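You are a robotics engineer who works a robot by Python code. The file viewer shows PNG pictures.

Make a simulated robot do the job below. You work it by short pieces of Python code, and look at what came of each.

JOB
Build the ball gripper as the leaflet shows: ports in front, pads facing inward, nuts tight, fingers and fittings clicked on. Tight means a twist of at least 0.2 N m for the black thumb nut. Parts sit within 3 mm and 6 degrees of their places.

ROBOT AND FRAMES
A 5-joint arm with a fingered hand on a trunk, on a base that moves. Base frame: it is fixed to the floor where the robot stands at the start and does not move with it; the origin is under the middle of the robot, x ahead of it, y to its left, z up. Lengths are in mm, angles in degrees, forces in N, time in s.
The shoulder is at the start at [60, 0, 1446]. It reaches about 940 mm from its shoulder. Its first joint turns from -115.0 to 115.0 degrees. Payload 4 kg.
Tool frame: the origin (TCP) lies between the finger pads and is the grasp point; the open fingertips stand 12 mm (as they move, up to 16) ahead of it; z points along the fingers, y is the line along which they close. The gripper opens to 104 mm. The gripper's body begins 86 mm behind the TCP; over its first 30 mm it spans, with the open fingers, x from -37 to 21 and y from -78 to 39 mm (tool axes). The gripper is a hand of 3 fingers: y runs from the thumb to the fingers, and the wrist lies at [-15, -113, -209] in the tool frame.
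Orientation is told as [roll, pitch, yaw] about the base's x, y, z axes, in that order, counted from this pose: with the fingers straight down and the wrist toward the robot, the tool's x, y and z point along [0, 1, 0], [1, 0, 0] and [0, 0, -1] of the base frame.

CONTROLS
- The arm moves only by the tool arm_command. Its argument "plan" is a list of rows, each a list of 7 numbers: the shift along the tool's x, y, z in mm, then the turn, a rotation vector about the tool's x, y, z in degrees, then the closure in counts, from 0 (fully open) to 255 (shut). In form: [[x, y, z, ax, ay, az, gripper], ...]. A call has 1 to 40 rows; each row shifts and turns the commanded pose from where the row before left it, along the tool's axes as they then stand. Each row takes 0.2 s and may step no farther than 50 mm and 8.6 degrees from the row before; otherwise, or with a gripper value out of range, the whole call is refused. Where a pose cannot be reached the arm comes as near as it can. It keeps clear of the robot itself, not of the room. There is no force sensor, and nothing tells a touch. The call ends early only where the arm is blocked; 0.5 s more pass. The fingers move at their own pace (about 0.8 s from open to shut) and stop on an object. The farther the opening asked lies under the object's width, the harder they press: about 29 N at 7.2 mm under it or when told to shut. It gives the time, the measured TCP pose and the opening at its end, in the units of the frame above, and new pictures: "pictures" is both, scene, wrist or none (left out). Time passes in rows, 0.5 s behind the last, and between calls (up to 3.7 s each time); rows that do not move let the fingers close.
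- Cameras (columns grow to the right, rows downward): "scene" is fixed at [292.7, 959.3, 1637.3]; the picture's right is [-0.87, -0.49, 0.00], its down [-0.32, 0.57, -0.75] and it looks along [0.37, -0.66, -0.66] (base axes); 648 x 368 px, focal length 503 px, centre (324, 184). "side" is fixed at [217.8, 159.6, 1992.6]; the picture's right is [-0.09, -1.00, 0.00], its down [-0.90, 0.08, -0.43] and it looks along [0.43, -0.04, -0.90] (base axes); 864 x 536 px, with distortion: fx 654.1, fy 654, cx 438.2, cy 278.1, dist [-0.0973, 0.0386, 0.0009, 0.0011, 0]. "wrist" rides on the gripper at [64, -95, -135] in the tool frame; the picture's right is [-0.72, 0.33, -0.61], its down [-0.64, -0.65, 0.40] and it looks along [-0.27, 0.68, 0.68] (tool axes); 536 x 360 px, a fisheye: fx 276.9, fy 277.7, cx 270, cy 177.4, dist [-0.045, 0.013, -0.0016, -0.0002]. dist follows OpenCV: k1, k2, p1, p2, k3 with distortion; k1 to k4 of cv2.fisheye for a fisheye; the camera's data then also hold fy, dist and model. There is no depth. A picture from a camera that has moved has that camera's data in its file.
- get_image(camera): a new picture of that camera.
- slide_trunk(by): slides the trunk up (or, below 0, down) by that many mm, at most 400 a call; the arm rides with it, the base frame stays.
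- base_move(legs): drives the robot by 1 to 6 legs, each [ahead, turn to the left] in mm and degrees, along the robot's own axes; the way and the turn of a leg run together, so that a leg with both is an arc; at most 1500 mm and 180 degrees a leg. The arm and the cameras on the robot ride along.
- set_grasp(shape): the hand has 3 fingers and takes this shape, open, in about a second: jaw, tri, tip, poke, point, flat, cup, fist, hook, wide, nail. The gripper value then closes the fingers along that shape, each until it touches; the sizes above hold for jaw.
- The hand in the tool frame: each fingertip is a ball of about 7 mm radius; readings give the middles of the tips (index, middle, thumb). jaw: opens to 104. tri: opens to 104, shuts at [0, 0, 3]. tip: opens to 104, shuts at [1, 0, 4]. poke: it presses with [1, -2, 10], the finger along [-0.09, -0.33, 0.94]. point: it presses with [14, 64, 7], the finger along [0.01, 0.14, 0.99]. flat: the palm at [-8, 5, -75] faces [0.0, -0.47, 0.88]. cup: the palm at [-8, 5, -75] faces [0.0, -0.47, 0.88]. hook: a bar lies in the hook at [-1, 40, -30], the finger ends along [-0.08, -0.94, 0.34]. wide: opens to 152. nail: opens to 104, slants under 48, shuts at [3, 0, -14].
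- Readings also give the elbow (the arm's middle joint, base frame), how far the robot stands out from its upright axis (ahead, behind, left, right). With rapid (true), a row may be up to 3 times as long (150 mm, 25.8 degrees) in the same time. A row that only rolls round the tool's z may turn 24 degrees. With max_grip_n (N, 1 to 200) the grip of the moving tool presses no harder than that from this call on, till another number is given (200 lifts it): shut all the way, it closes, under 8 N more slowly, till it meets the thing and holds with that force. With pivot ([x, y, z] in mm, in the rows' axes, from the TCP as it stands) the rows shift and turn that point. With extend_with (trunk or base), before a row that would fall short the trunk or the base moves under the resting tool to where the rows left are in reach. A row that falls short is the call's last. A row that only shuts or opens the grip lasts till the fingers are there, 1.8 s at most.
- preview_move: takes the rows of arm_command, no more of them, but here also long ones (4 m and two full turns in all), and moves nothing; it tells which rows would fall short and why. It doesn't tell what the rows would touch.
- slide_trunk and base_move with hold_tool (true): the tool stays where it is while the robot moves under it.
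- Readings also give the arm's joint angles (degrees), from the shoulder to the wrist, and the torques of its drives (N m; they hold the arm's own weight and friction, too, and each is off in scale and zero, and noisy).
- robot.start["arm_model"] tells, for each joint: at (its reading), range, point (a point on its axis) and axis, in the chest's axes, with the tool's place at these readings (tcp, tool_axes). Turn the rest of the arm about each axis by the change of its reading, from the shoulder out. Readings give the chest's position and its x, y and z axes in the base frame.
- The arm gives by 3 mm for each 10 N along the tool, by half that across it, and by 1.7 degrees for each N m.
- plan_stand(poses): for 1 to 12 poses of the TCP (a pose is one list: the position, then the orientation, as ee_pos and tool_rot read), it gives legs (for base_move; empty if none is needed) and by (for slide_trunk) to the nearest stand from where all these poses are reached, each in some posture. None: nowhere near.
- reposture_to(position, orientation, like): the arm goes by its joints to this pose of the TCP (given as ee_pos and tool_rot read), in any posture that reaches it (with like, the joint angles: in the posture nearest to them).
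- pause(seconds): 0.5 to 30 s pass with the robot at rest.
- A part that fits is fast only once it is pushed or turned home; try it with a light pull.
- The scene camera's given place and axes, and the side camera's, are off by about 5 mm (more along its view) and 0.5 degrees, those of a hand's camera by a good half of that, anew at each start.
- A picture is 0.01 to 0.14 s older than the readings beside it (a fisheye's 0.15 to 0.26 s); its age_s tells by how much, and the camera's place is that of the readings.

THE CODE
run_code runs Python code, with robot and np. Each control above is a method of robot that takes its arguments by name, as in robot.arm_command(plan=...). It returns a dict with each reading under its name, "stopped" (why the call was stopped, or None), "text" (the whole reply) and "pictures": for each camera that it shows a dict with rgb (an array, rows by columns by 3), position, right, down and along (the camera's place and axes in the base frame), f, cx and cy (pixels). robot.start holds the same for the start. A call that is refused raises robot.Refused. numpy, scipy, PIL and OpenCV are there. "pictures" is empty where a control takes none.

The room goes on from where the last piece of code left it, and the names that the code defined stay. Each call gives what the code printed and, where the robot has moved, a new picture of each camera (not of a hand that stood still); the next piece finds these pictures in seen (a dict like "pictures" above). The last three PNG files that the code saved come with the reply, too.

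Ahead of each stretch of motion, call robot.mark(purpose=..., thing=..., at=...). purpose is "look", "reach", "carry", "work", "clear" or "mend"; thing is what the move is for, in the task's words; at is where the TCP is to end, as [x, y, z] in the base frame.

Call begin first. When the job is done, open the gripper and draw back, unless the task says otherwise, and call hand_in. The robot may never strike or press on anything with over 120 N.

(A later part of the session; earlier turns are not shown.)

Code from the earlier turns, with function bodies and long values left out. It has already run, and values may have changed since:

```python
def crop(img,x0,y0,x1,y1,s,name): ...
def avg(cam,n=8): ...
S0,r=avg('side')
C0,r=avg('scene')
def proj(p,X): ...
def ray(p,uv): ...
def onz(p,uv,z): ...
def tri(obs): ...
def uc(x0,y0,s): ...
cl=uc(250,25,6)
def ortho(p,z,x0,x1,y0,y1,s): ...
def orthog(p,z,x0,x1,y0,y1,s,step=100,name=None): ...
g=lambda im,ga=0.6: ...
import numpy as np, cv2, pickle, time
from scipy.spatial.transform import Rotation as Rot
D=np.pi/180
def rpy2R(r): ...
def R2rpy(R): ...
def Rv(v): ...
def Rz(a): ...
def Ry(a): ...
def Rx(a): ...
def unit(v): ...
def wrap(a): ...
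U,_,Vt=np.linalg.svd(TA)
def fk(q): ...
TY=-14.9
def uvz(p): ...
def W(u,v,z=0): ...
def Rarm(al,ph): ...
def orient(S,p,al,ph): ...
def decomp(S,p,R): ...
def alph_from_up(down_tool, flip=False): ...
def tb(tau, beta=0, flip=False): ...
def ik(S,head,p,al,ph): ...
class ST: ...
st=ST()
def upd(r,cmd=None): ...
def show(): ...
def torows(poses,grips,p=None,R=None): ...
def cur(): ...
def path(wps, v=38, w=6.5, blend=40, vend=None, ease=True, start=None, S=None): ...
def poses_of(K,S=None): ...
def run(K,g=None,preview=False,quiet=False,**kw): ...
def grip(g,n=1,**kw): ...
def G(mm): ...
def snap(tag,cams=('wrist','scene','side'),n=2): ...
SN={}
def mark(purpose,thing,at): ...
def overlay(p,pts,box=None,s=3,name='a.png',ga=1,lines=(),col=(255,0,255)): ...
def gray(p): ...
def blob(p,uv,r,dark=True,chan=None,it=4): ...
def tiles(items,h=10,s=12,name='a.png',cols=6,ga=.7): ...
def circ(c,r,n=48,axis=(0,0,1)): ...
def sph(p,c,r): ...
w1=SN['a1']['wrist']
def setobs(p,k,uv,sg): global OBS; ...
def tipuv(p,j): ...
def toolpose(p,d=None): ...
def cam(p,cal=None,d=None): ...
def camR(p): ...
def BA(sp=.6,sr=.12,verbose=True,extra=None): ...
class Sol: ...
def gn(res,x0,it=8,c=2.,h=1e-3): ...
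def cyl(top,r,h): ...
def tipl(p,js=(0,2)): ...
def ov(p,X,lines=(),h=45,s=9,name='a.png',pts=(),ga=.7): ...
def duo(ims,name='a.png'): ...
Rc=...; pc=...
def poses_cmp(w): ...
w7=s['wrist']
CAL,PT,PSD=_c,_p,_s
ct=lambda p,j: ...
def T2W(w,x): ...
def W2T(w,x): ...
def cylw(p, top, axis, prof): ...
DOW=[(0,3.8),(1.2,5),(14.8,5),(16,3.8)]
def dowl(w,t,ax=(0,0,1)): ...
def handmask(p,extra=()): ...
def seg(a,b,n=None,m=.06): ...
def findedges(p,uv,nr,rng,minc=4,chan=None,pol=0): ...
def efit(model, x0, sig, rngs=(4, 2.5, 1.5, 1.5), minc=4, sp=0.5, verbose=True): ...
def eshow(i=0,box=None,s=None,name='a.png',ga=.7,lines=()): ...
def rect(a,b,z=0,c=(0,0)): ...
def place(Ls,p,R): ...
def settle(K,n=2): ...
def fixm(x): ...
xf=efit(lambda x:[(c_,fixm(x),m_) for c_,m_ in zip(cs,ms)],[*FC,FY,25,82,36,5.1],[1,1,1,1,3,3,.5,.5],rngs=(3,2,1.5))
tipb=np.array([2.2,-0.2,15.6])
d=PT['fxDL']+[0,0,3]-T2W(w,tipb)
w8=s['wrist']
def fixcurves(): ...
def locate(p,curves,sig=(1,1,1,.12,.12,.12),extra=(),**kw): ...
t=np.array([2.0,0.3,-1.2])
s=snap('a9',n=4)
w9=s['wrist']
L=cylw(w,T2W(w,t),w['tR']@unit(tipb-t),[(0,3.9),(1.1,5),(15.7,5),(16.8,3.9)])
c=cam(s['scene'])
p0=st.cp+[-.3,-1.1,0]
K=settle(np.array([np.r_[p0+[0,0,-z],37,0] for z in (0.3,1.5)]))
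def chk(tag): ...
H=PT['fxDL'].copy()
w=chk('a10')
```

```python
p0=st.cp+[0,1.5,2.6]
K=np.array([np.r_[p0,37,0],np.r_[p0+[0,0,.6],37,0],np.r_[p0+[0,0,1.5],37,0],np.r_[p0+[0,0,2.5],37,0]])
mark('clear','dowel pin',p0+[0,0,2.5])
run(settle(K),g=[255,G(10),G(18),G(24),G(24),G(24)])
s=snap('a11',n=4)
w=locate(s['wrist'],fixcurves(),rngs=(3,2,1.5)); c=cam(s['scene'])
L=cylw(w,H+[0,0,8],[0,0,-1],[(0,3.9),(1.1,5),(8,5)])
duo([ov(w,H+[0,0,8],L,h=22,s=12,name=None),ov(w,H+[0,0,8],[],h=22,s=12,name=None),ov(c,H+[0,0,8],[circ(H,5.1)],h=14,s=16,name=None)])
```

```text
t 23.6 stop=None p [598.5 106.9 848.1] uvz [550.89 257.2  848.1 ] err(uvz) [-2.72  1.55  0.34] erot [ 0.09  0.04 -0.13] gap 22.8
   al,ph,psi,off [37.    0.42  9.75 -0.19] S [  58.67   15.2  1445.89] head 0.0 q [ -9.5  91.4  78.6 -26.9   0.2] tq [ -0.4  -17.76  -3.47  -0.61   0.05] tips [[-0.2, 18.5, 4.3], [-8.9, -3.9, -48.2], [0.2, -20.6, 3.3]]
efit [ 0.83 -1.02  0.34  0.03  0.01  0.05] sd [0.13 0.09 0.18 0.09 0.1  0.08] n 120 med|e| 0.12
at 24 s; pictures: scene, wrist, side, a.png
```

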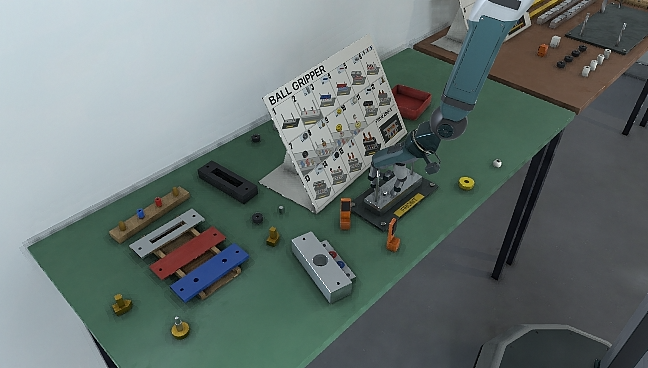

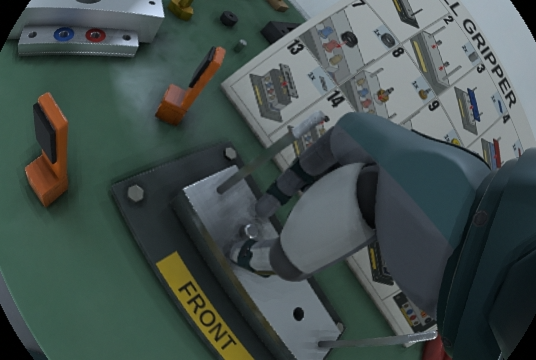

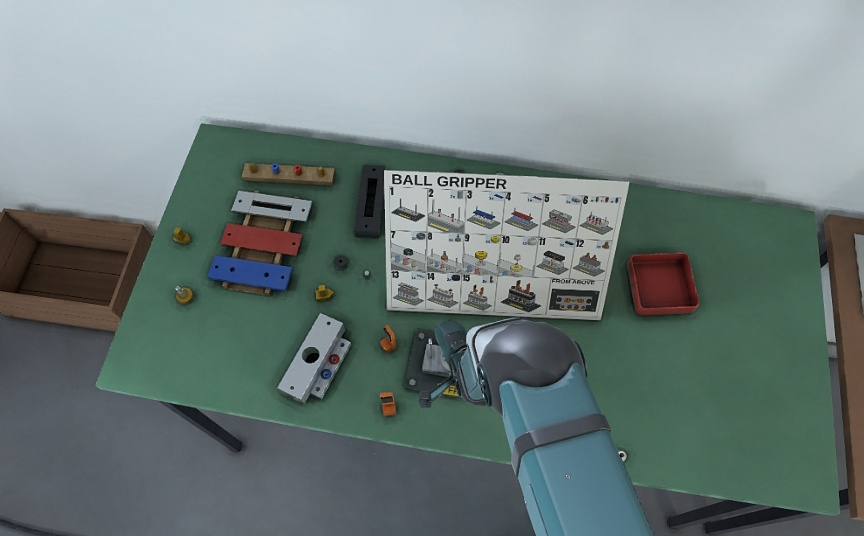

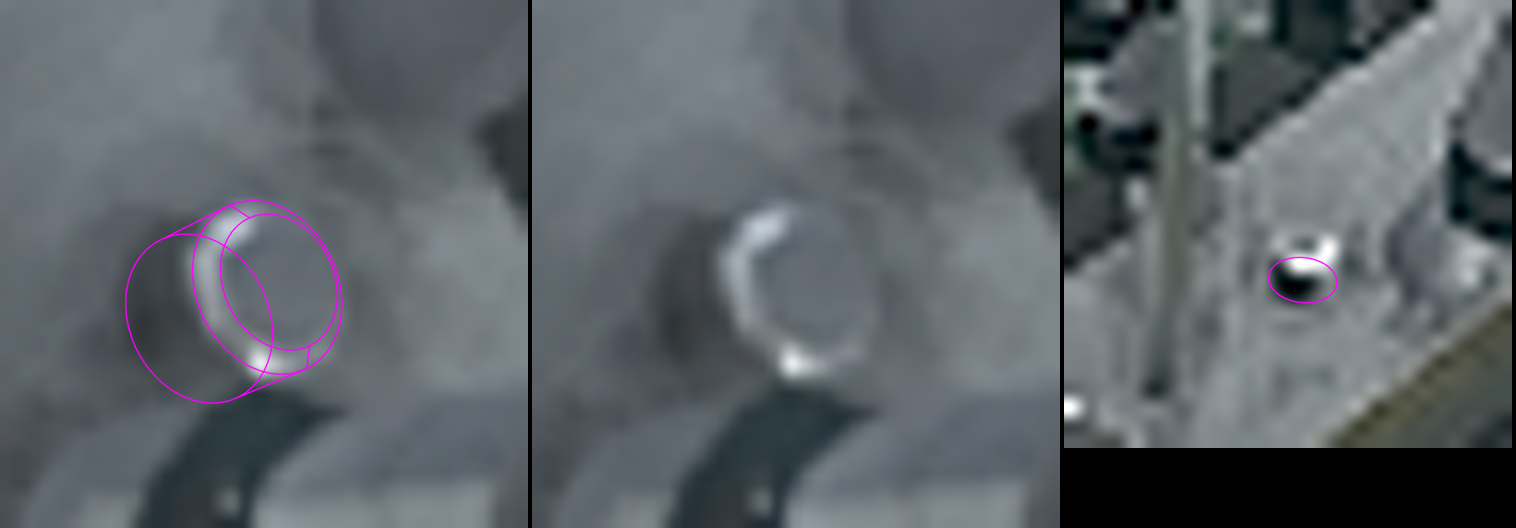

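```python
lib7=r'''
def chain(pts,n=4):
    pts=np.array(pts,float); return np.vstack([np.linspace(pts[i],pts[i+1],n,endpoint=False) for i in range(len(pts)-1)]+[pts[-1:]])
def handsph(gap,shape='tip'):
    h=gap/2; xi=0.5 if shape=='tip' else 6
    fing=lambda x0,x1:chain([(x0,7+h,5,8),(x0*.7+x1*.3,16+h*.85,-16,9.5),(x0*.4+x1*.6,27+h*.55,-40,10.5),(x1,30,-75,11)])
    P={'index':fing(xi,6)}
    P['middle']=chain([(-9,-4,-52,8),(-10,10,-40,9.5),(-12,27,-48,10),(-14,28,-75,11)]) if shape=='tip' else fing(-11,-14)
    P['thumb']=chain([(0,-8-h,4,9),(2,-20-h*.85,-15,10),(6,-33-h*.45,-38,12),(7,-34-h*.2,-58,17),(3,-30,-82,15)])
    P['palm']=np.vstack([chain([(x,22,-85,14),(x-3,-10,-103,17),(x-7,-45,-125,20)]) for x in (5,-13)])
    P['wrist']=chain([(-15,-62,-141,36),(-15,-88,-175,35),(-15,-113.5,-209,50)])
    P['cam']=chain([(69,-107,-147,22),(45,-100,-155,12),(15,-85,-160,12)])
    return P
def armsph(S,p,R,gap,shape='tip',head=0):
    P={k:np.c_[v[:,:3]@R.T+p,v[:,3]] for k,v in handsph(gap,shape).items()}
    al,ph,_,_=decomp(S,p,R); I=ik(S,head,p,al,ph)
    if I is None: return P,None
    P['fore']=chain([np.r_[I['w'],44],np.r_[I['el'],58]],14); P['upper']=chain([np.r_[I['el'],62],np.r_[S,65]],6)
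    return P,I
def boxd(X,c,Rb,hs):
    q=np.abs((X-c)@Rb)-hs; return np.linalg.norm(np.maximum(q,0),axis=1)+np.minimum(q.max(1),0)
ENV={}
def clear(S,p,R,gap,shape='tip',skip=(),top=4):
    P,I=armsph(S,p,R,gap,shape); out=[]
    for e,(c,Rb,hs) in ENV.items():
        if e in skip: continue
        d=[((boxd(v[:,:3],c,Rb,hs)-v[:,3]).min(),k) for k,v in P.items()]; m=min(d); out.append((round(float(m[0]),1),e,m[1]))
    return sorted(out)[:top],I
def pathclear(K,gap,shape='tip',skip=(),S=None,top=5):
    S=st.S if S is None else S; best={}; dm=0
    for i,(p,R) in enumerate(poses_of(K,S)):
        o,I=clear(S,p,R,gap,shape,skip,99); dm=max(dm,I['d'] if I else 999)
        for d,e,k in o:
            if e not in best or d<best[e][0]: best[e]=(d,e,k,i)
    return sorted(best.values())[:top],round(dm)
def ubox(u,v,z0,z1,hu,hv,yaw=0): return (W(u,v,(z0+z1)/2),Rz(TY+yaw),np.array([hu,hv,(z1-z0)/2]))
'''
exec(lib7); open('lib7.py','w').write(lib7)
for k in ('leafTL','leafTR','leafBL','leafBR'): print(k,uvz(PT[k]))
ZT=800.3
e1=unit(PT['leafBL']+PT['leafTL']-PT['leafBR']-PT['leafTR']); e2=PT['leafTL']+PT['leafTR']-PT['leafBL']-PT['leafBR']; hh=np.linalg.norm(e2)/4; e2=unit(e2-e1*(e2@e1)); e3=np.cross(e1,e2)
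lc=np.mean([PT[k] for k in ('leafTL','leafTR','leafBL','leafBR')],0); print(e3,hh)
ENV['leaflet']=(lc+e3*2*np.sign(e3[0]),np.array([e1,e2,e3]).T,np.array([211,hh+2,3.5]))
cC=cam(C0); cS=cam(S0)
fl=onz(cC,cl(52,940),ZT+2); fl2=onz(cC,cl(215,790),ZT+2); print('foot corner',uvz(fl),uvz(fl2))
ENV['table']=ubox(714,220,760,ZT,320,700)
ENV['wall']=ubox(1100,220,0,2500,50,2000)
FU,FV,_=uvz(xf[:3]); print(FU,FV)
ENV['studL']=ubox(FU,FV+70,833,925,3.3,3.3); ENV['studR']=ubox(FU,FV-70,833,925,3.3,3.3)
def drawsph(p,P): return [sph(p,s_[:3],s_[3]) for v in P.values() for s_ in v[::2]]
def boxl(b):
    c,Rb,hs=b; V=np.array([[i,j,k] for i in(-1,1) for j in(-1,1) for k in(-1,1)])*hs@Rb.T+c
    return [seg(V[a],V[b_],12,0) for a in range(8) for b_ in range(a+1,8) if bin(a^b_).count('1')==1]
c=cam(SN['a1']['scene']); P,I=armsph(c['S'],c['tp'],c['tR'],48)
i1=overlay(c,[],(410,0,560,150),5,None,.7,drawsph(c,P))
c=cam(SN['a11']['scene']); P,I=armsph(c['S'],c['tp'],c['tR'],24)
i2=overlay(c,[],(240,20,510,230),3.5,None,.7,drawsph(c,P)+boxl(ENV['leaflet']))
duo([i1,i2])
for k in ('dow1','blueL','blueR'): print(k,uvz(PT[k]))
S1=st.S-[0,0,200]
for tau in (0,10,15,20,25):
    al,ph=tb(tau); p=PT['dow1']; R,_=orient(S1,p,al,ph); o,I=clear(S1,p,R,30,skip=['table']); 
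    p=PT['fxDR']+[0,0,13]; R,_=orient(S1,p,al,ph); o2,I2=clear(S1,p,R,24,skip=['table'])
    print(tau,o[:1],I and round(I['d']),o2[:3])
```

```text
leafTL [ 792.99  412.46 1063.73]
leafTR [ 842.58   -4.22 1063.73]
leafBL [643.55 396.04 803.68]
leafBR [694.76 -23.91 803.68]
[ 0.86 -0.12 -0.5 ] 150.03533306311024
foot corner [834.08 416.25 802.3 ] [862.03 296.7  802.3 ]
552.4312697918706 220.8657224606078
dow1 [709.73 450.3  816.43]
blueL [668.58 752.97 822.37]
blueR [668.97 612.92 822.37]
0 [(4.6, 'leaflet', 'palm')] None [(9.0, 'studR', 'palm'), (79.1, 'studL', 'palm'), (94.9, 'leaflet', 'index')]
10 [(-9.2, 'leaflet', 'palm')] None [(-3.2, 'studR', 'palm'), (93.5, 'studL', 'index'), (94.5, 'leaflet', 'index')]
15 [(-13.5, 'leaflet', 'palm')] 693 [(-6.8, 'studR', 'palm'), (93.1, 'studL', 'thumb'), (94.6, 'leaflet', 'index')]
20 [(-20.4, 'leaflet', 'palm')] 686 [(-5.9, 'studR', 'palm'), (90.7, 'studL', 'thumb'), (94.8, 'leaflet', 'index')]
25 [(-18.3, 'leaflet', 'palm')] 680 [(-9.9, 'studR', 'palm'), (88.6, 'studL', 'thumb'), (95.1, 'leaflet', 'index')]
at 24 s; pictures: a.png
```

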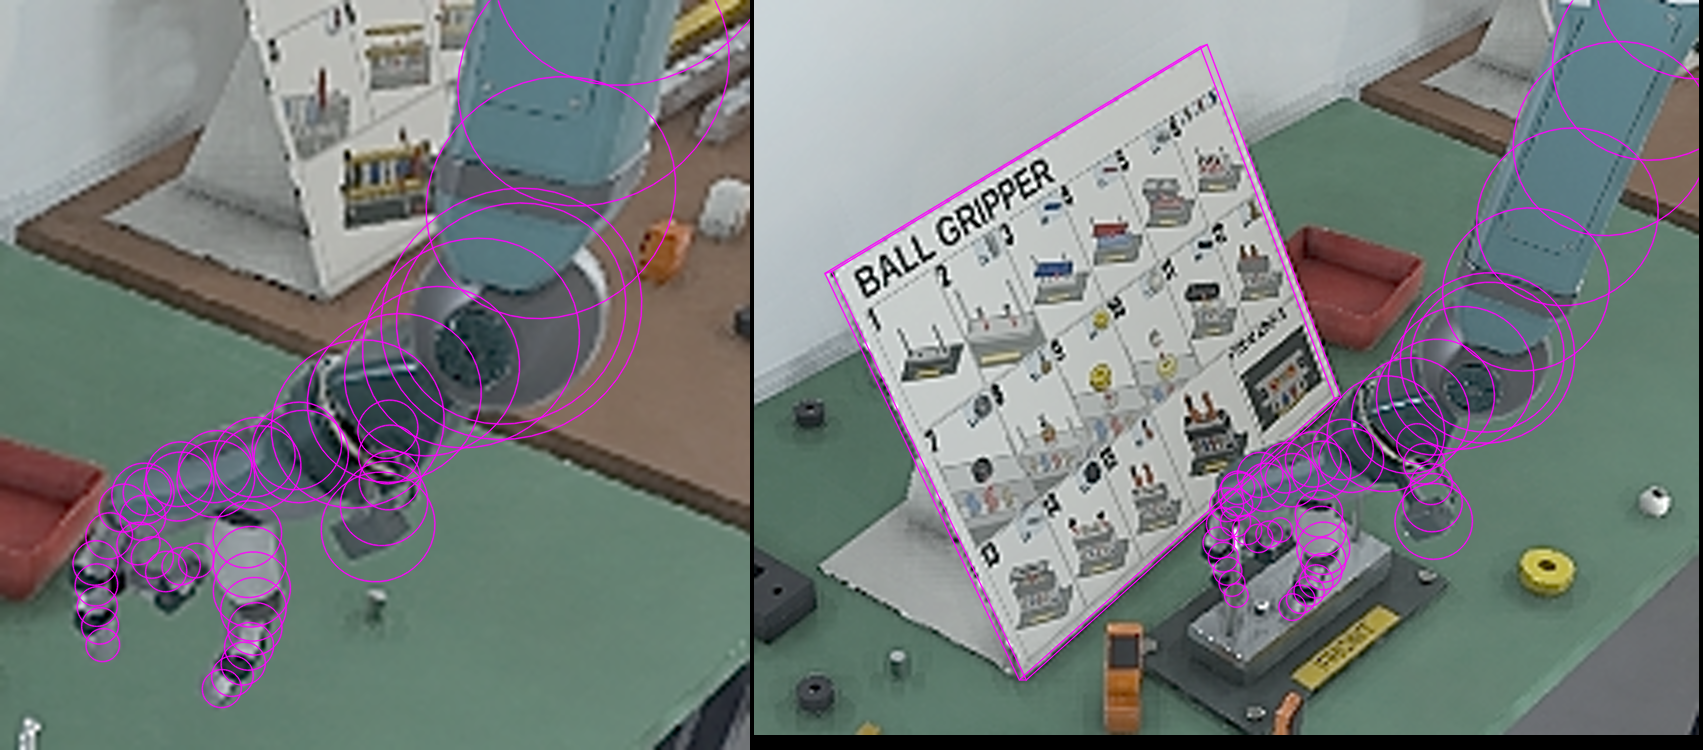

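```python
def cylbox(p,r,z0,z1): return (np.array([p[0],p[1],(z0+z1)/2]),np.eye(3),np.array([r,r,(z1-z0)/2]))
ENV['nut1']=cylbox(PT['nut1'],13,ZT,815); ENV['sl2']=cylbox(PT['sl2'],18,ZT,840)
ENV['f1']=cylbox(W(578,374),18,ZT,875); ENV['f2']=cylbox(W(457,351),18,ZT,875)
bc=(PT['bodyF']+PT['bodyN'])/2
ENV['body']=(np.array([bc[0]-5,bc[1]-8,818]),Rz(-29.9),np.array([83,36,18]))
for dz in (200,260):
  S1=st.S-[0,0,dz]
  for tau in (-8,-12,-16,-20):
    al,ph=tb(tau); p=PT['dow1']; R,_=orient(S1,p,al,ph); o,I=clear(S1,p,R,30,skip=['table']); 
    p=PT['fxDR']+[0,0,13]; R,_=orient(S1,p,al,ph); o2,I2=clear(S1,p,R,24,skip=['table'])
    print(dz,tau,o[:3],I and (round(I['d']),I['q'].round()),o2[:2])
```

```text
200 -8 [(15.2, 'leaflet', 'palm'), (17.1, 'nut1', 'index'), (54.0, 'sl2', 'index')] None [(15.9, 'studR', 'thumb'), (64.1, 'studL', 'palm')]
200 -12 [(14.7, 'nut1', 'index'), (18.0, 'leaflet', 'thumb'), (48.2, 'sl2', 'index')] None [(13.7, 'studR', 'thumb'), (57.9, 'studL', 'index')]
200 -16 [(12.7, 'nut1', 'index'), (16.4, 'leaflet', 'thumb'), (42.2, 'sl2', 'index')] None [(11.7, 'studR', 'thumb'), (52.4, 'studL', 'index')]
200 -20 [(11.2, 'nut1', 'index'), (14.8, 'leaflet', 'thumb'), (36.2, 'sl2', 'index')] (694, array([-19.,  97.,  24.,  18., -31.])) [(9.8, 'studR', 'thumb'), (48.5, 'studL', 'index')]
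260 -8 [(15.2, 'leaflet', 'palm'), (17.1, 'nut1', 'index'), (54.0, 'sl2', 'index')] (688, array([-18.,  87.,  32.,  23., -13.])) [(15.9, 'studR', 'thumb'), (64.1, 'studL', 'palm')]
260 -12 [(14.7, 'nut1', 'index'), (18.0, 'leaflet', 'thumb'), (48.2, 'sl2', 'index')] (685, array([-19.,  86.,  34.,  21., -19.])) [(13.7, 'studR', 'thumb'), (57.9, 'studL', 'index')]
260 -16 [(12.7, 'nut1', 'index'), (16.4, 'leaflet', 'thumb'), (42.2, 'sl2', 'index')] (682, array([-19.,  85.,  37.,  18., -25.])) [(11.7, 'studR', 'thumb'), (52.4, 'studL', 'index')]
260 -20 [(11.2, 'nut1', 'index'), (14.8, 'leaflet', 'thumb'), (36.2, 'sl2', 'index')] (677, array([-19.,  84.,  41.,  14., -31.])) [(9.8, 'studR', 'thumb'), (48.5, 'studL', 'index')]
at 24 s; pictures: none, as the robot has not moved
```

```python
hov=W(600,370,965)
K=path([(st.cp+[0,0,118],37,0),(hov,0,0)],blend=35)
print(pathclear(K,24,skip=['table']))
mark('reach','second dowel pin',PT['dow1'])
run(K,g=G(34))
def basepose():
    return np.r_[uvz(st.chest)[:2],wrap(st.head-TY)]
def arc_end(b,leg):
    L,t=leg; ch=L*(np.sinc(t*D/2/np.pi)); a=(b[2]+t/2)*D
    return np.array([b[0]+ch*np.cos(a),b[1]+ch*np.sin(a),b[2]+t])
b=basepose(); leg=[283,90-b[2]]; print(b,arc_end(b,leg))
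def rebase(r):
    upd(r); al,ph,_,_=decomp(st.S,st.p,st.R)
    st.cp=st.p.copy(); st.cR=orient(st.S,st.p,al,ph)[0]; show(); print('base',basepose(),r['robot x, y, heading'],r['stands out'])
r=robot.base_move(legs=[[float(x) for x in leg]],hold_tool=True); print(r['text']); upd(r); show(); print(basepose())
```

```text
([(17.3, 'studL', 'index', 0), (67.7, 'f1', 'index', 9), (71.8, 'leaflet', 'middle', 10), (73.0, 'studR', 'palm', 0), (91.4, 'f2', 'thumb', 0)], 999)
t 26.2 stop=None p [665.1 192.2 964.6] uvz [593.32 356.76 964.6 ] err(uvz) [ -6.68 -13.24  -0.4 ] erot [ 2.15 -3.49 -0.5 ] gap 31.3
   al,ph,psi,off [ 4.1  -0.2  16.3   0.01] S [  58.64   15.29 1445.79] head 0.0 q [-16.3 101.7  17.3  57.   -0.2] tq [ -0.44 -22.17  -7.46  -0.06  -0.04] tips [[0.2, 23.6, 4.1], [-8.9, -3.9, -48.2], [0.5, -24.6, 3.2]]
[ 0.58  0.15 14.9 ] [160.97 208.8   90.  ]
clock: 33.3
ee_pos: [664.7, 201.4, 965.3]
tool_rot: [-0.6, 32.8, 16.6]
finger_gap: 31.3
shape: tip
fingertips: [[0.2, 23.6, 4.1], [-8.9, -3.9, -48.2], [0.5, -24.6, 3.2]]
joint angles: [34.8, 71.6, 0.0, 86.7, 0.0, 17.5, -6.8]
joint torques: [-0.62, -18.47, 0.51, -3.95, 0.16, -0.08, -0.02]
elbow: [524.4, 160.7, 1518.3]
trunk travel left (down, up): [-959.0, 31.0]
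robot x, y, heading: [147.0, 62.5, 44.8]
stands out: [540.0, 286.0, 326.0, 342.0]
chest position: [152.4, 62.2, 1445.5]
chest axes: [[0.7091, 0.7051, -0.0003], [-0.7051, 0.7091, 0.0002], [0.0003, 0.0001, 1.0]]
cut short: leg 1
t 33.3 stop=None p [664.7 201.4 965.3] uvz [590.56 365.54 965.3 ] err(uvz) [-9.44 -4.46  0.3 ] erot [ 1.79 -3.83 -0.06] gap 31.3
   al,ph,psi,off [ 4.23 -6.57 10.38 -0.02] S [ 161.78  150.97 1445.58] head 44.8 q [34.8 71.6 86.7 17.5 -6.8] tq [ -0.62 -18.47  -3.95  -0.08  -0.02] tips [[0.2, 23.6, 4.1], [-8.9, -3.9, -48.2], [0.5, -24.6, 3.2]]
[131.28  99.3   59.74]
at 33 s; pictures: scene, wrist, side
```

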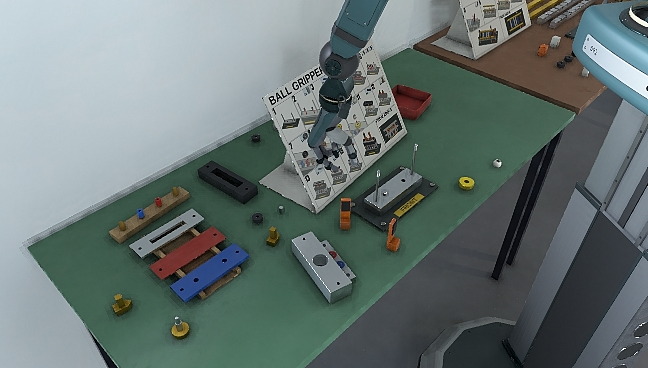

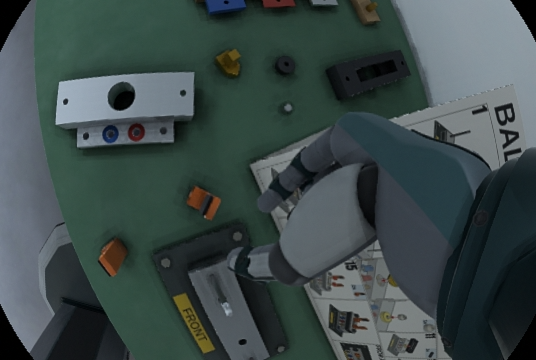

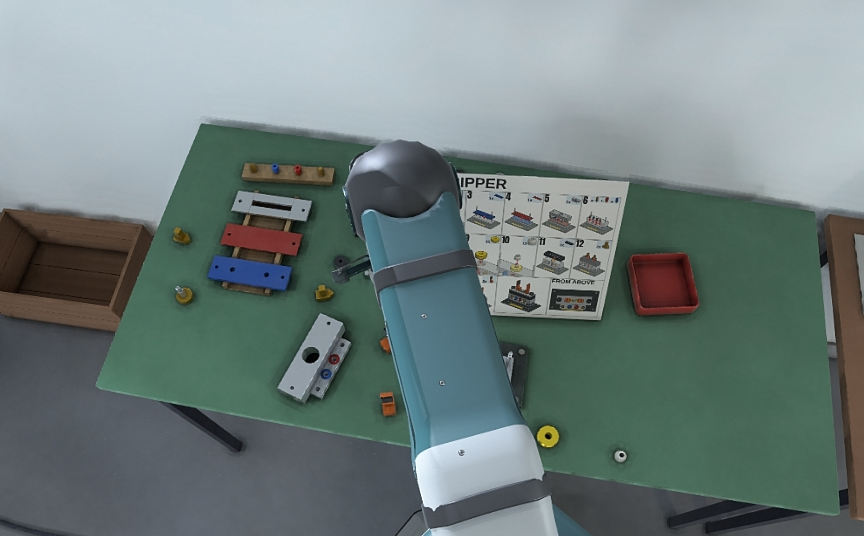

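```python
KEY='fingertips at the last pose, as now bent (base frame)'
t0=time.time()
def pv(row): return np.array(robot.preview_move(plan=[[float(x) for x in row]+[float(st.g)]])[KEY])
a=pv([0]*6); print(a, st.p+st.tips@st.R.T, st.cp+st.tips@st.cR.T, time.time()-t0)
cols=[]
for i in range(3):
    e=np.zeros(6); e[i]=3000; cols.append((pv(e)-a).mean(0)/3000)
Rc=np.array(cols).T; U,_,Vt=np.linalg.svd(Rc); Rc=U@Vt; print(time.time()-t0)
print('vs reading',Rot.from_matrix(Rc@st.R.T).as_rotvec()/D,'vs tracked',Rot.from_matrix(Rc@st.cR.T).as_rotvec()/D)
pc=(a-st.tips@Rc.T).mean(0); print(pc-st.p,pc-st.cp,np.array(decomp(st.S,pc,Rc)))
s=snap('b1',n=3)
c=cam(s['scene'])
def basebox(x0,x1,y,z0,z1): return (np.r_[st.chest[:2],0]+Rz(st.head)@[(x0+x1)/2,0,(z0+z1)/2],Rz(st.head),np.array([(x1-x0)/2,y,(z1-z0)/2]))
overlay(c,[st.S,st.chest],(400,0,648,368),3.5,'a.png',.7,boxl(basebox(-200,-30,80,250,900))+[circ(np.r_[st.chest[:2],250],290),circ(st.S-[0,0,150],100)]);
```

```text
[[ 682.  205.  948.]
 [ 689.  198. 1007.]
 [ 643.  193.  976.]] [[ 681.54  206.58  949.07]
 [ 689.03  199.89 1008.  ]
 [ 643.09  195.44  975.93]] [[ 690.57  208.26  947.52]
 [ 702.33  202.34 1005.84]
 [ 654.19  197.45  977.25]] 0.353823184967041
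Traceback (most recent call last):
  File "code36", line 8, in <module>
    e=np.zeros(6); e[i]=3000; cols.append((pv(e)-a).mean(0)/3000)
                                           ~~^^^
  File "code36", line 4, in pv
    def pv(row): return np.array(robot.preview_move(plan=[[float(x) for x in row]+[float(st.g)]])[KEY])
                                 ~~~~~~~~~~~~~~~~~~^^^^^^^^^^^^^^^^^^^^^^^^^^^^^^^^^^^^^^^^^^^^^^
Refused: 3000.0 is not a number from -1500 to 1500
at 33 s; pictures: scene, wrist, side
```

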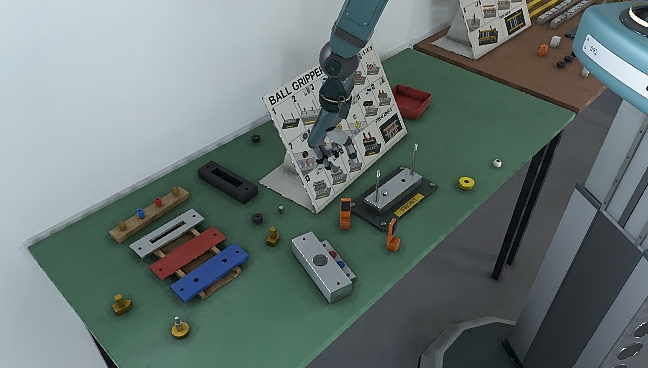

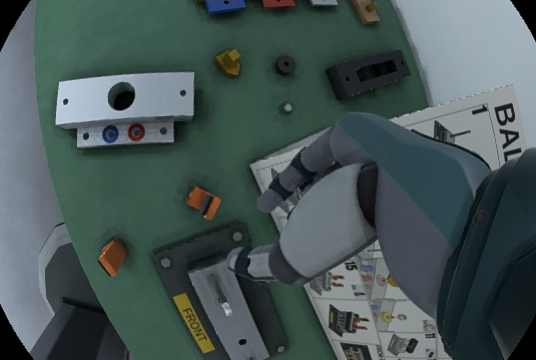

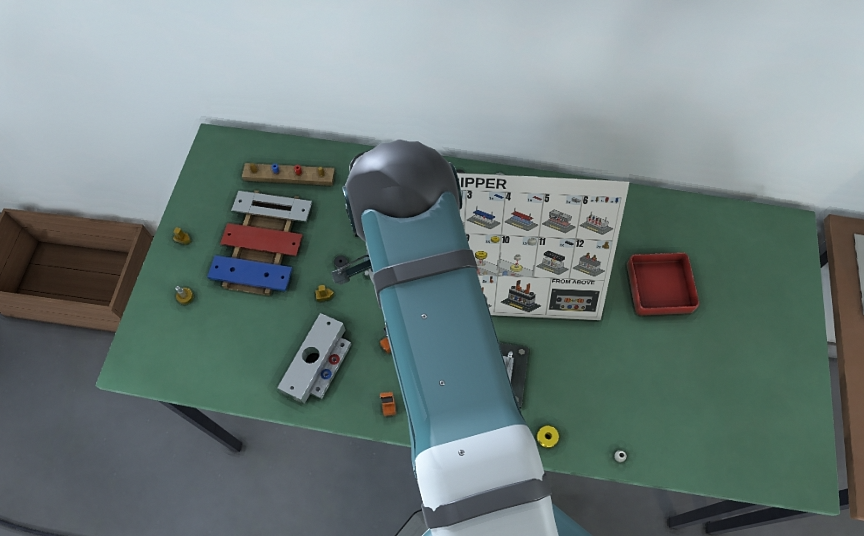

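```python
def getcmd():
    cols=[]
    for i in range(3):
        e=np.zeros(6); e[i]=1400; cols.append((pv(e)-pv(-e)).mean(0)/2800)
    U,_,Vt=np.linalg.svd(np.array(cols).T); Rc=U@Vt
    ps=[]
    for f in (-.33,0,.33):
        d=Rc.T@np.array([f,f,f]); ps.append((pv(np.r_[d,0,0,0])-f-st.tips@Rc.T).mean(0))
    return np.mean(ps,0),Rc
t0=time.time(); pc,Rc=getcmd(); print(time.time()-t0)
print('vs reading',pc-st.p,Rot.from_matrix(Rc@st.R.T).as_rotvec()/D,np.array(decomp(st.S,pc,Rc)))
s=snap('b1',n=3)
c=cam(s['scene'])
def basebox(x0,x1,y,z0,z1): return (np.r_[st.chest[:2],0]+Rz(st.head)@[(x0+x1)/2,0,(z0+z1)/2],Rz(st.head),np.array([(x1-x0)/2,y,(z1-z0)/2]))
overlay(c,[st.S,st.chest],(400,0,648,368),3.5,'a.png',.7,boxl(basebox(-200,-30,80,250,900))+[circ(np.r_[st.chest[:2],250],290),circ(st.S-[0,0,150],100)]);
```

```text
3.4683659076690674
vs reading [ 0.46 -2.19 -0.56] [ 0.01 -0.04 -0.02] [ 4.27 -6.8  10.12 -0.  ]
at 33 s; pictures: scene, wrist, side, a.png
```

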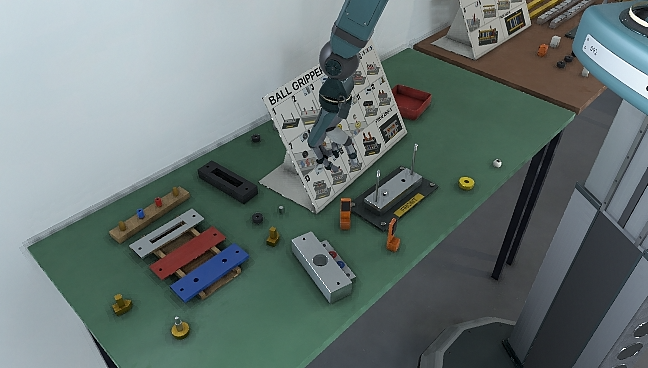

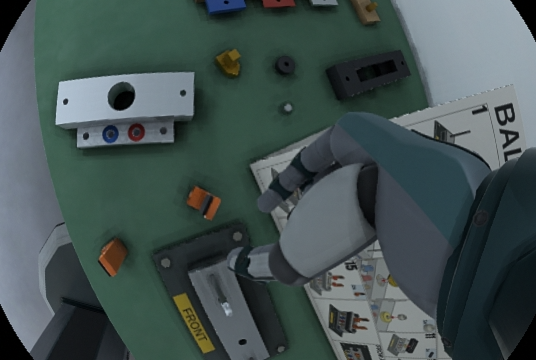

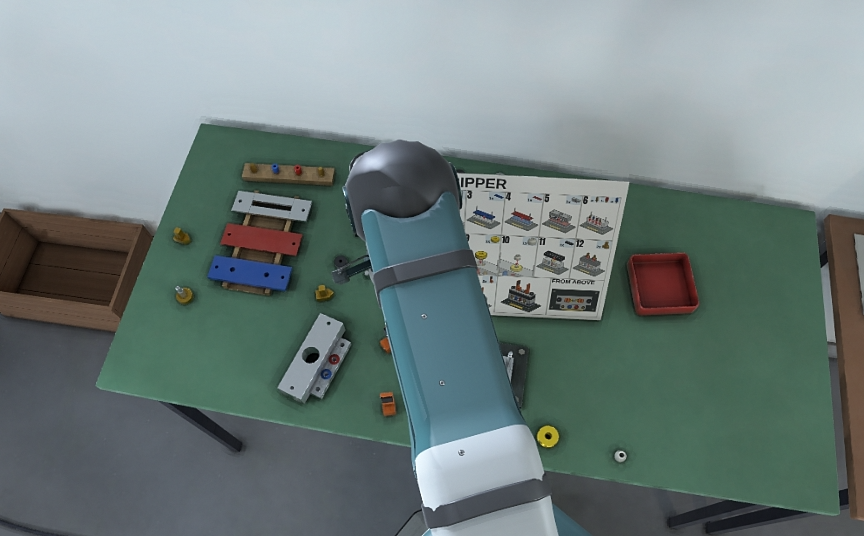

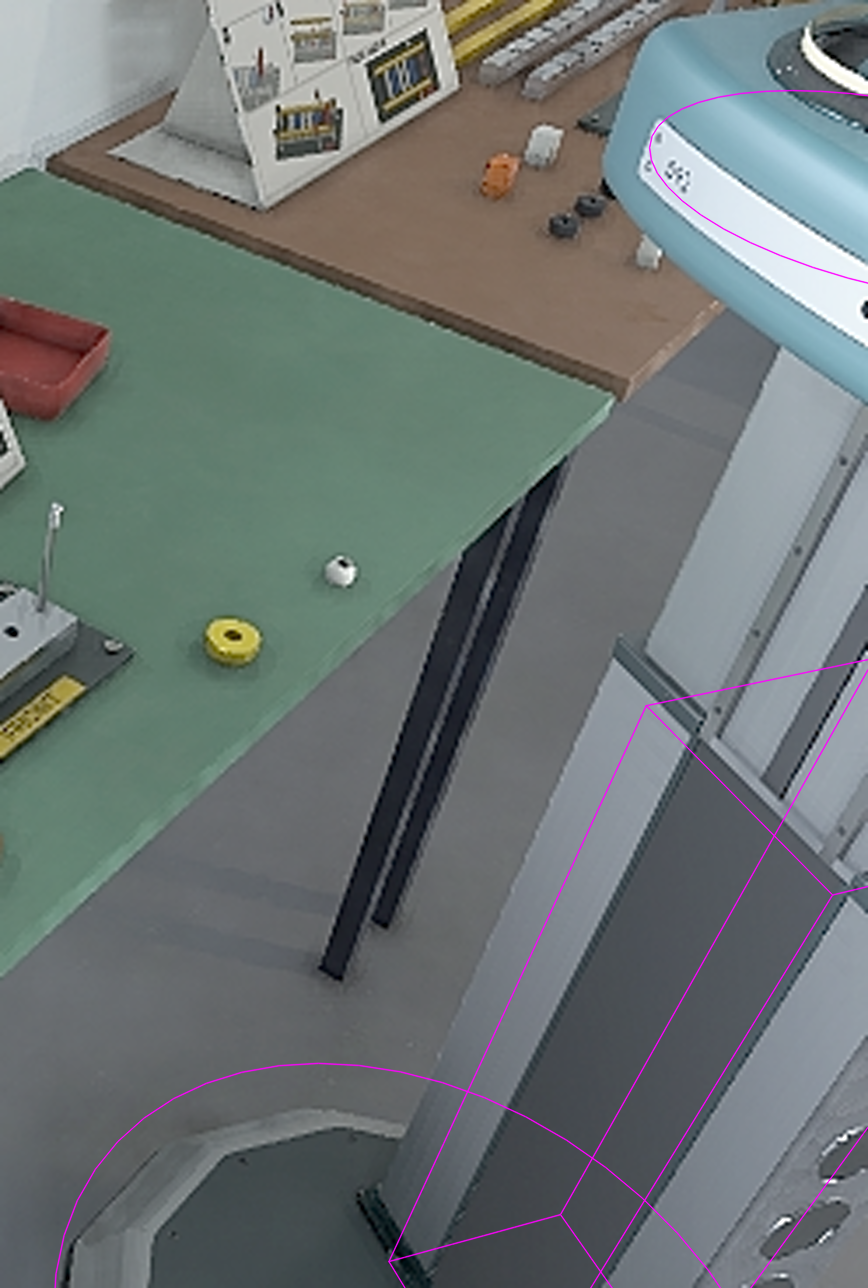

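```python
st.cp,st.cR=pc,Rc
fb=uc(400,0,3.5)
def toB(X): return (np.array(X)-np.r_[st.chest[:2],0])@Rz(st.head)
def line2(uvs):
    o=toB(c['position'])[:2]; d=np.mean([unit((ray(c,fb(*u))@Rz(st.head))[:2]) for u in uvs],0); return o,d
def yat(l,x): return l[0][1]+(x-l[0][0])*l[1][1]/l[1][0]
lr=line2([(700,738),(440,1255)]); ll=line2([(845,900),(600,1285)]); lo=line2([(615,660),(378,1185)]); li=line2([(778,348),(648,640)])
for x in (-80,-60,-40,-20,0): print(x,[round(yat(l,x)) for l in (lr,ll,lo,li)])
for z in (100,150,200): print(z,[toB(onz(c,fb(*u),z))[:2].round() for u in [(70,1240),(100,1195),(215,1128),(310,1108),(365,1190)]])
for z in (1200,1250,1300): print(z,[toB(onz(c,fb(*u),z))[:2].round() for u in [(606,170),(660,25),(868,400),(700,285)]])
for tau in (-5,-8,-12,-16):
    al,ph=tb(tau); p=PT['dow1']; R,_=orient(st.S,p,al,ph); o,I=clear(st.S,p,R,28,skip=['table']); 
    p=PT['fxDR']+[0,0,13]; R,_=orient(st.S,p,al,ph); o2,I2=clear(st.S,p,R,22,skip=['table'])
    print(tau,o[:3],I and (round(I['d']),I['q'].round()),o2[:2],I2['q'].round())
```

```text
-80 [-75, 56, -161, -141]
-60 [-60, 68, -144, -124]
-40 [-45, 80, -127, -107]
-20 [-30, 92, -109, -90]
0 [-14, 104, -92, -73]
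100 [array([ 172., -248.]), array([ 124., -285.]), array([ -21., -325.]), array([-127., -321.]), array([-131., -221.])]
150 [array([ 190., -222.]), array([ 143., -259.]), array([   3., -297.]), array([ -99., -293.]), array([-103., -197.])]
200 [array([ 208., -197.]), array([ 163., -232.]), array([  28., -269.]), array([ -71., -265.]), array([ -75., -172.])]
1200 [array([  16., -211.]), array([-150., -384.]), array([48., 23.]), array([ 52., -87.])]
1250 [array([  98., -125.]), array([ -49., -278.]), array([126.,  82.]), array([129., -15.])]
1300 [array([179., -39.]), array([  51., -172.]), array([204., 142.]), array([207.,  56.])]
-5 [(13.6, 'leaflet', 'palm'), (21.4, 'nut1', 'index'), (60.5, 'sl2', 'thumb')] (661, array([-13., 104.,  50., -11.,  -8.])) [(15.0, 'studR', 'palm'), (74.4, 'studL', 'palm')] [ 11.  90. 106. -53.  -8.]
-8 [(17.6, 'leaflet', 'palm'), (19.3, 'nut1', 'index'), (56.9, 'sl2', 'index')] (661, array([-13., 104.,  50., -12., -13.])) [(19.4, 'studR', 'palm'), (68.4, 'studL', 'palm')] [ 11.  90. 106. -54. -13.]
-12 [(16.8, 'nut1', 'index'), (21.8, 'leaflet', 'thumb'), (51.3, 'sl2', 'index')] (659, array([-14., 104.,  51., -13., -19.])) [(18.4, 'studR', 'thumb'), (60.8, 'studL', 'palm')] [ 10.  91. 106. -55. -19.]
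-16 [(14.6, 'nut1', 'index'), (20.2, 'leaflet', 'thumb'), (45.0, 'sl2', 'index')] (658, array([-14., 104.,  51., -15., -25.])) [(16.4, 'studR', 'thumb'), (54.1, 'studL', 'palm')] [ 10.  91. 106. -57. -25.]
at 33 s; pictures: none, as the robot has not moved
```

```python
wb1=SN['b1']['wrist']; wb1['sg']=[2,2,2,.25,.25,.25]
w=cam(wb1); it=[]
for k,rr in [('fxDR',6.5),('p1',4),('p4',4),('bodyF',4),('bodyN',4),('houN',3),('houF',3),('blueR',3),('boltFL',-7),('boltBL',-6.5),('dow1',-4.5),('nut1',3),('redR',3)]:
    q=proj(w,PT[k])[0]
    if q.min()<4: continue
    uv=blob(wb1,q,abs(rr),dark=rr>0); it.append((wb1,uv,k)); print(k,uv-q); setobs(wb1,k,uv,.25 if rr>0 else .5)
tiles(it,h=10,s=9,cols=6)
```

```text
fxDR [-0.02 -0.21]
p1 [-0.16 -0.24]
p4 [-0.22 -0.48]
bodyF [-0.21 -0.36]
bodyN [-0.01 -0.14]
houN [-0.75  0.42]
houF [-1.4  -0.07]
boltFL [-0.28 -0.48]
boltBL [-0.08 -0.49]
dow1 [-0.49 -0.18]
nut1 [-0.15 -0.16]
at 33 s; pictures: a.png
```

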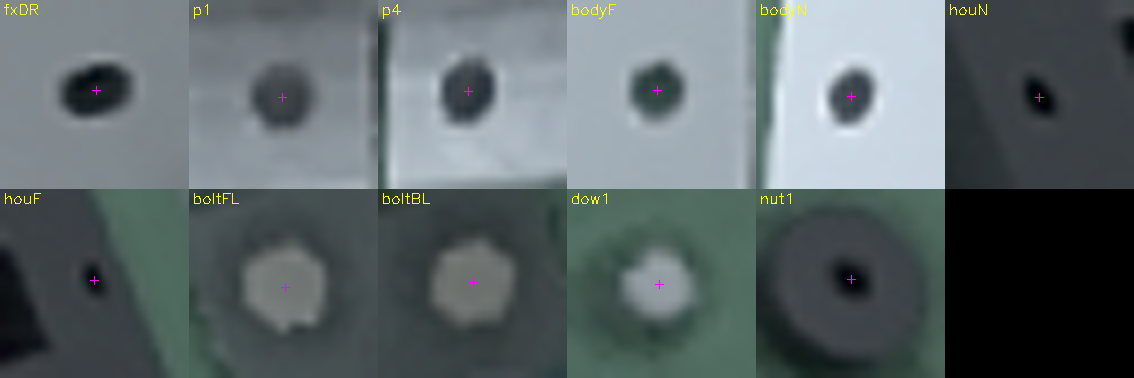

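```python
wb1['sg']=[.8,.8,.8,.15,.15,.15]
setobs(w7,'bodyN',None,0)
BA(sp=.7,sr=.12); print(PT['dow1'],PSD['dow1'],PT['fxDR'])
def goal_for(X,tp,al,ph,S=None):
    S=st.S if S is None else S; p=np.array(X,float)
    for i in range(4): R,_=orient(S,p,al,ph); p=X-R@np.array(tp,float)
    return p
def safe(K,gap,shape='tip',skip=('table',),minc=4):
    o,dm=pathclear(K,gap,shape,skip)
    Q=np.array([ik(st.S,st.head,k[:3],k[3],k[4])['q'] for k in K]) if dm<698 else None
    ok=dm<693 and o[0][0]>minc and np.abs(Q[:,0]).max()<111.5 and np.abs(Q[:,3]).max()<114 and Q[:,2].max()<146 and np.abs(Q[:,4]).max()<171.5 and Q[:,1].max()<154
    print('clear',o[:4],'reach',dm,'n',len(K),'OK' if ok else 'NOT OK',None if Q is None else (Q.min(0).round(),Q.max(0).round()))
    return ok
al,ph=tb(-8); tgt=PT['dow1'].copy()
goal=goal_for(tgt,[1.3,0,0],al,ph)
K=np.vstack([path([(goal+W(-25,12,120),25,ph*.8),(goal+[0,0,45],al,ph),(goal,al,ph)],blend=[50,22],v=30)])
K=settle(K)
if safe(K,30):
    run(K,g=G(30))
    s=snap('b2',n=3); w=cam(s['wrist']); c=cam(s['scene'])
    duo([ov(w,tgt,cylw(w,tgt,[0,0,-1],DOW)+tipl(w),name=None,h=36,s=11),ov(c,tgt,tipl(c),h=20,s=18,name=None,pts=[tgt])])
```

```text
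cost 18.945217518313832 304
{'scene': array([-2.94,  2.31,  2.  , -0.35,  0.14,  0.2 ]), 'side': array([ 1.66, -2.1 ,  1.76,  0.09,  0.22,  0.07]), 'wrist': array([-2.48, -1.42, -1.  ,  0.09, -0.28,  0.  ])}
sd wrist [0.85 0.93 1.15 0.14 0.13 0.15]
[801.96 252.76 815.95] [1.43 1.18 1.62] [581.38  36.38 832.96]
clear [(16.3, 'leaflet', 'palm', 10), (19.9, 'nut1', 'index', 10), (58.5, 'sl2', 'index', 10), (65.9, 'f1', 'index', 0)] reach 661 n 13 OK (array([ 31.,  72.,  50., -13., -13.]), array([ 34., 104.,  86.,  16.,  -7.]))
t 36.0 stop=None p [802.1 250.9 815.6] uvz [710.62 448.71 815.6 ] err(uvz) [-0.19 -0.75 -0.54] erot [-0.12  0.16 -0.08] gap 29.1
   al,ph,psi,off [ 37.54 -13.12  13.    -0.07] S [ 161.56  150.68 1445.6 ] head 44.8 q [ 31.9 104.1  49.6 -11.4 -13.2] tq [ -0.33 -18.4   -5.24  -0.56   0.04] tips [[0.4, 21.5, 3.8], [-8.9, -3.9, -48.2], [-0.3, -23.2, 2.1]]
at 36 s; pictures: scene, wrist, side, a.png
```

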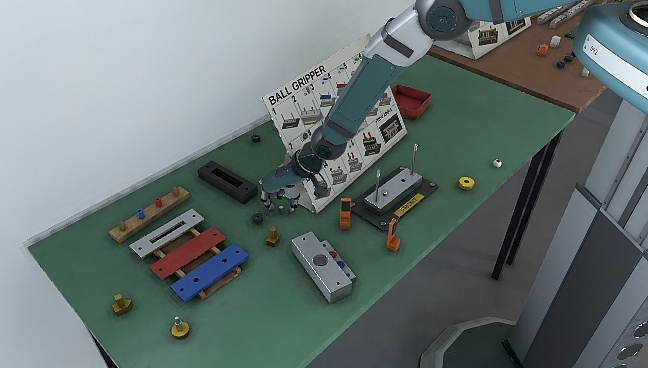

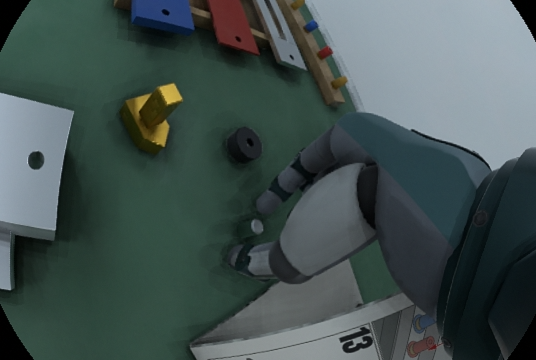

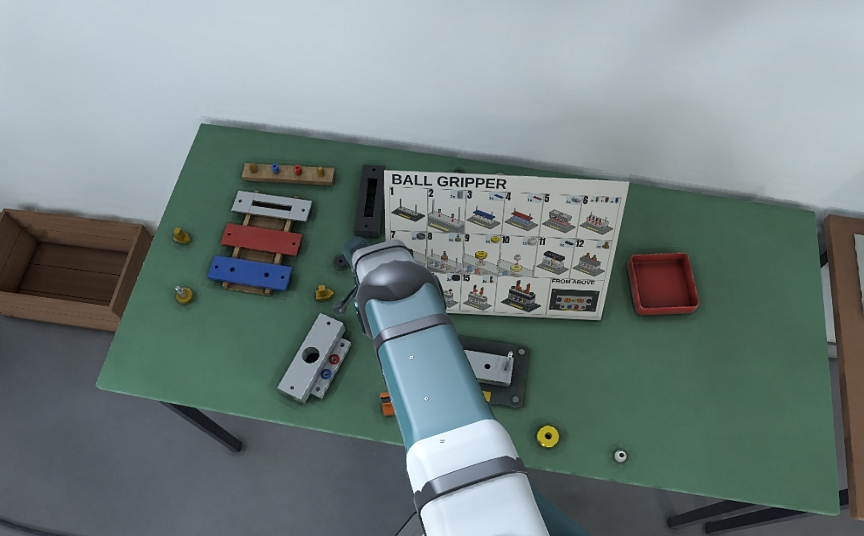

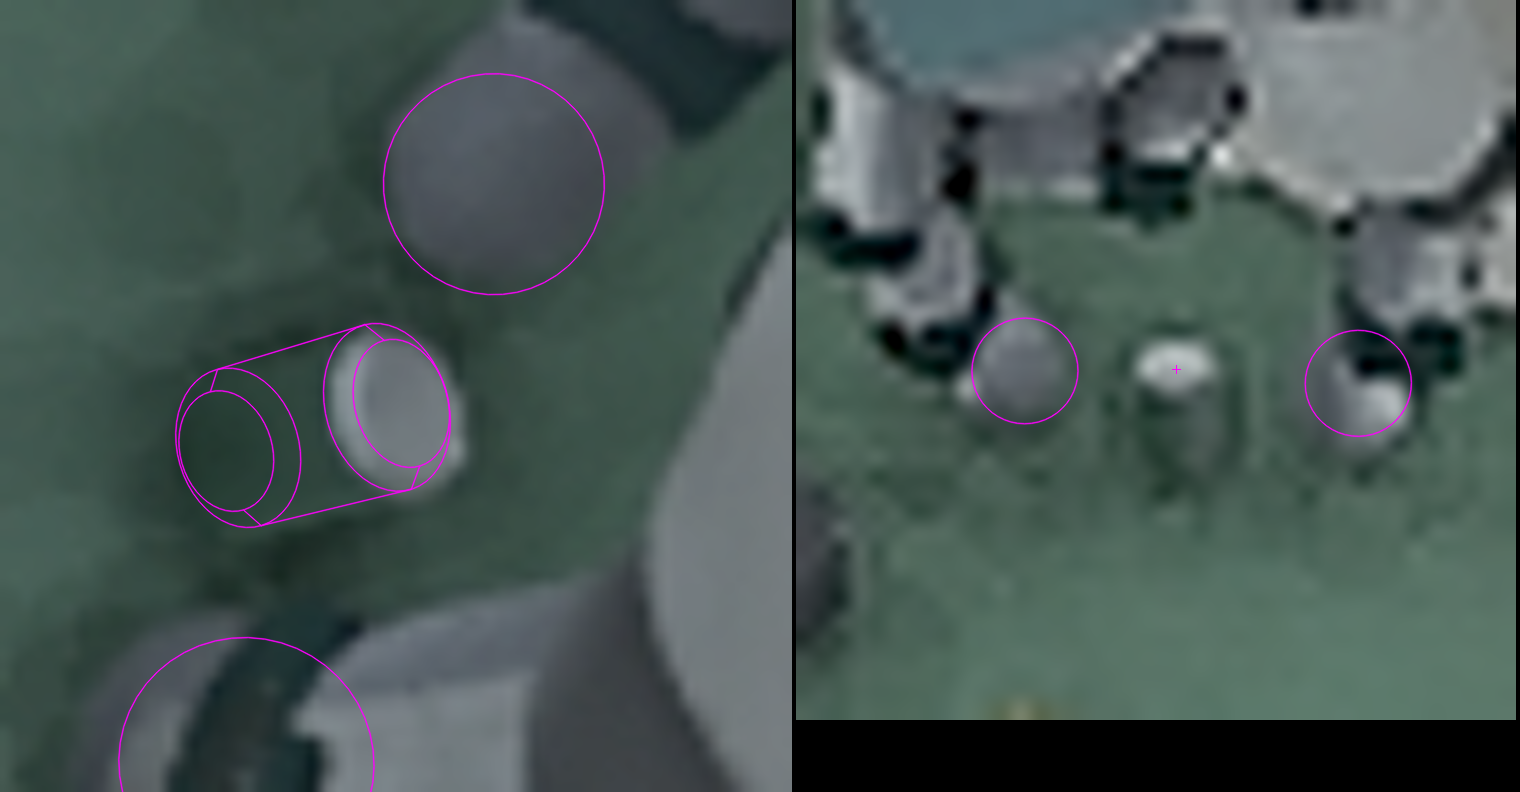

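```python
wb2=SN['b2']['wrist']
t4=W2T(cam(wb2),tgt); print('dowel top in tool',t4)
grip(255,max_grip_n=18)
def refit_fix():
    global xf,FU,FV
    cs=[cam(w7),cam(w1),cam(wb1),cam(S0),cam(C0)]; ms=[handmask(cs[0]),handmask(cs[1]),handmask(cs[2]),None,None]
    xf=efit(lambda x:[(c_,fixm(x),m_) for c_,m_ in zip(cs,ms)],xf,[1,1,1,1,3,3,.5,.5],rngs=(2,1.5)); FU,FV,_=uvz(xf[:3])
refit_fix()
def FX(u,v,z=0): return xf[:3]+Rz(xf[3])@np.array([u,v,z],float)
H=FX(0,-xf[6]); print(H)
dn=st.cR.T@[0,0,-1.]; tipb=t4+dn*16.3
goal=goal_for(H+[0,0,7],tipb,al,ph)
mark('carry','second dowel pin',goal-[0,0,9])
K=settle(path([(st.cp+W(-8,3,70),al,ph),(W(600,390,962),al,ph),(goal+W(0,12,108),al,ph),(goal,al,ph)],blend=[45,60,40],v=34))
if 1<st.gap<11 and safe(K,10):
    run(K)
    s=snap('b3',n=4); w=locate(s['wrist'],fixcurves(),rngs=(3,2,1.5)); c=cam(s['scene'])
    t=t4
    L=cylw(w,T2W(w,t),w['tR']@unit(tipb-t),[(0,3.9),(1.1,5),(15.2,5),(16.3,3.9)])
    print('need',H-T2W(w,tipb),'true-cmd',w['tp']-st.cp)
    duo([ov(w,T2W(w,[0,0,10]),L+[circ(H,5.1)],h=18,s=14,name=None),ov(w,T2W(w,[0,0,10]),[],h=18,s=14,name=None),ov(c,H+[0,0,12],[circ(H,5.1)]+L[:4],h=14,s=16,name=None)])
```

```text
dowel top in tool [ 1.69  0.61 -0.6 ]
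t 37.7 stop=None p [802.1 251.  815.4] uvz [710.59 448.81 815.4 ] err(uvz) [-0.22 -0.65 -0.74] erot [-0.12  0.16 -0.08] gap 4.7
   al,ph,psi,off [ 37.54 -13.12  13.    -0.07] S [ 161.54  150.78 1445.59] head 44.8 q [ 31.9 104.1  49.6 -11.4 -13.2] tq [ -0.16 -19.24  -4.99  -0.62   0.06] tips [[2.4, 9.4, 4.2], [-7.4, -3.9, -53.8], [-0.8, -7.6, 2.5]]
efit [590.72  71.36 833.09 -14.86  25.07  82.33  36.14   5.18] sd [0.04 0.05 0.09 0.04 0.03 0.06 0.06 0.04] n 865 med|e| 0.11
[581.45  36.43 833.09]
clear [(17.6, 'studR', 'thumb', 16), (21.6, 'leaflet', 'palm', 0), (26.7, 'studL', 'thumb', 9), (28.9, 'nut1', 'index', 0)] reach 651 n 19 OK (array([ 31.,  70.,  54., -54., -13.]), array([ 56., 101., 123., -13., -13.]))
t 41.7 stop=None p [578.7  34.  857.3] uvz [550.5  181.66 857.3 ] err(uvz) [-1.87 -1.2   1.27] erot [-0.    0.   -0.07] gap 5.4
   al,ph,psi,off [ 37.73 -13.24 -11.38   0.07] S [ 161.45  150.75 1445.6 ] head 44.8 q [ 56.1  88.5 107.5 -53.6 -13.2] tq [ -0.31 -15.02  -0.2   -0.69   0.03] tips [[1.1, 9.5, 4.0], [-8.1, -2.8, -57.8], [0.0, -7.9, 1.8]]
efit [ 0.58  1.1  -0.07  0.01  0.01  0.1 ] sd [0.11 0.11 0.16 0.1  0.09 0.08] n 144 med|e| 0.12
need [ 1.54 -0.43 -8.2 ] true-cmd [-1.54  0.43  1.2 ]
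at 42 s; pictures: scene, wrist, side, a.png
```

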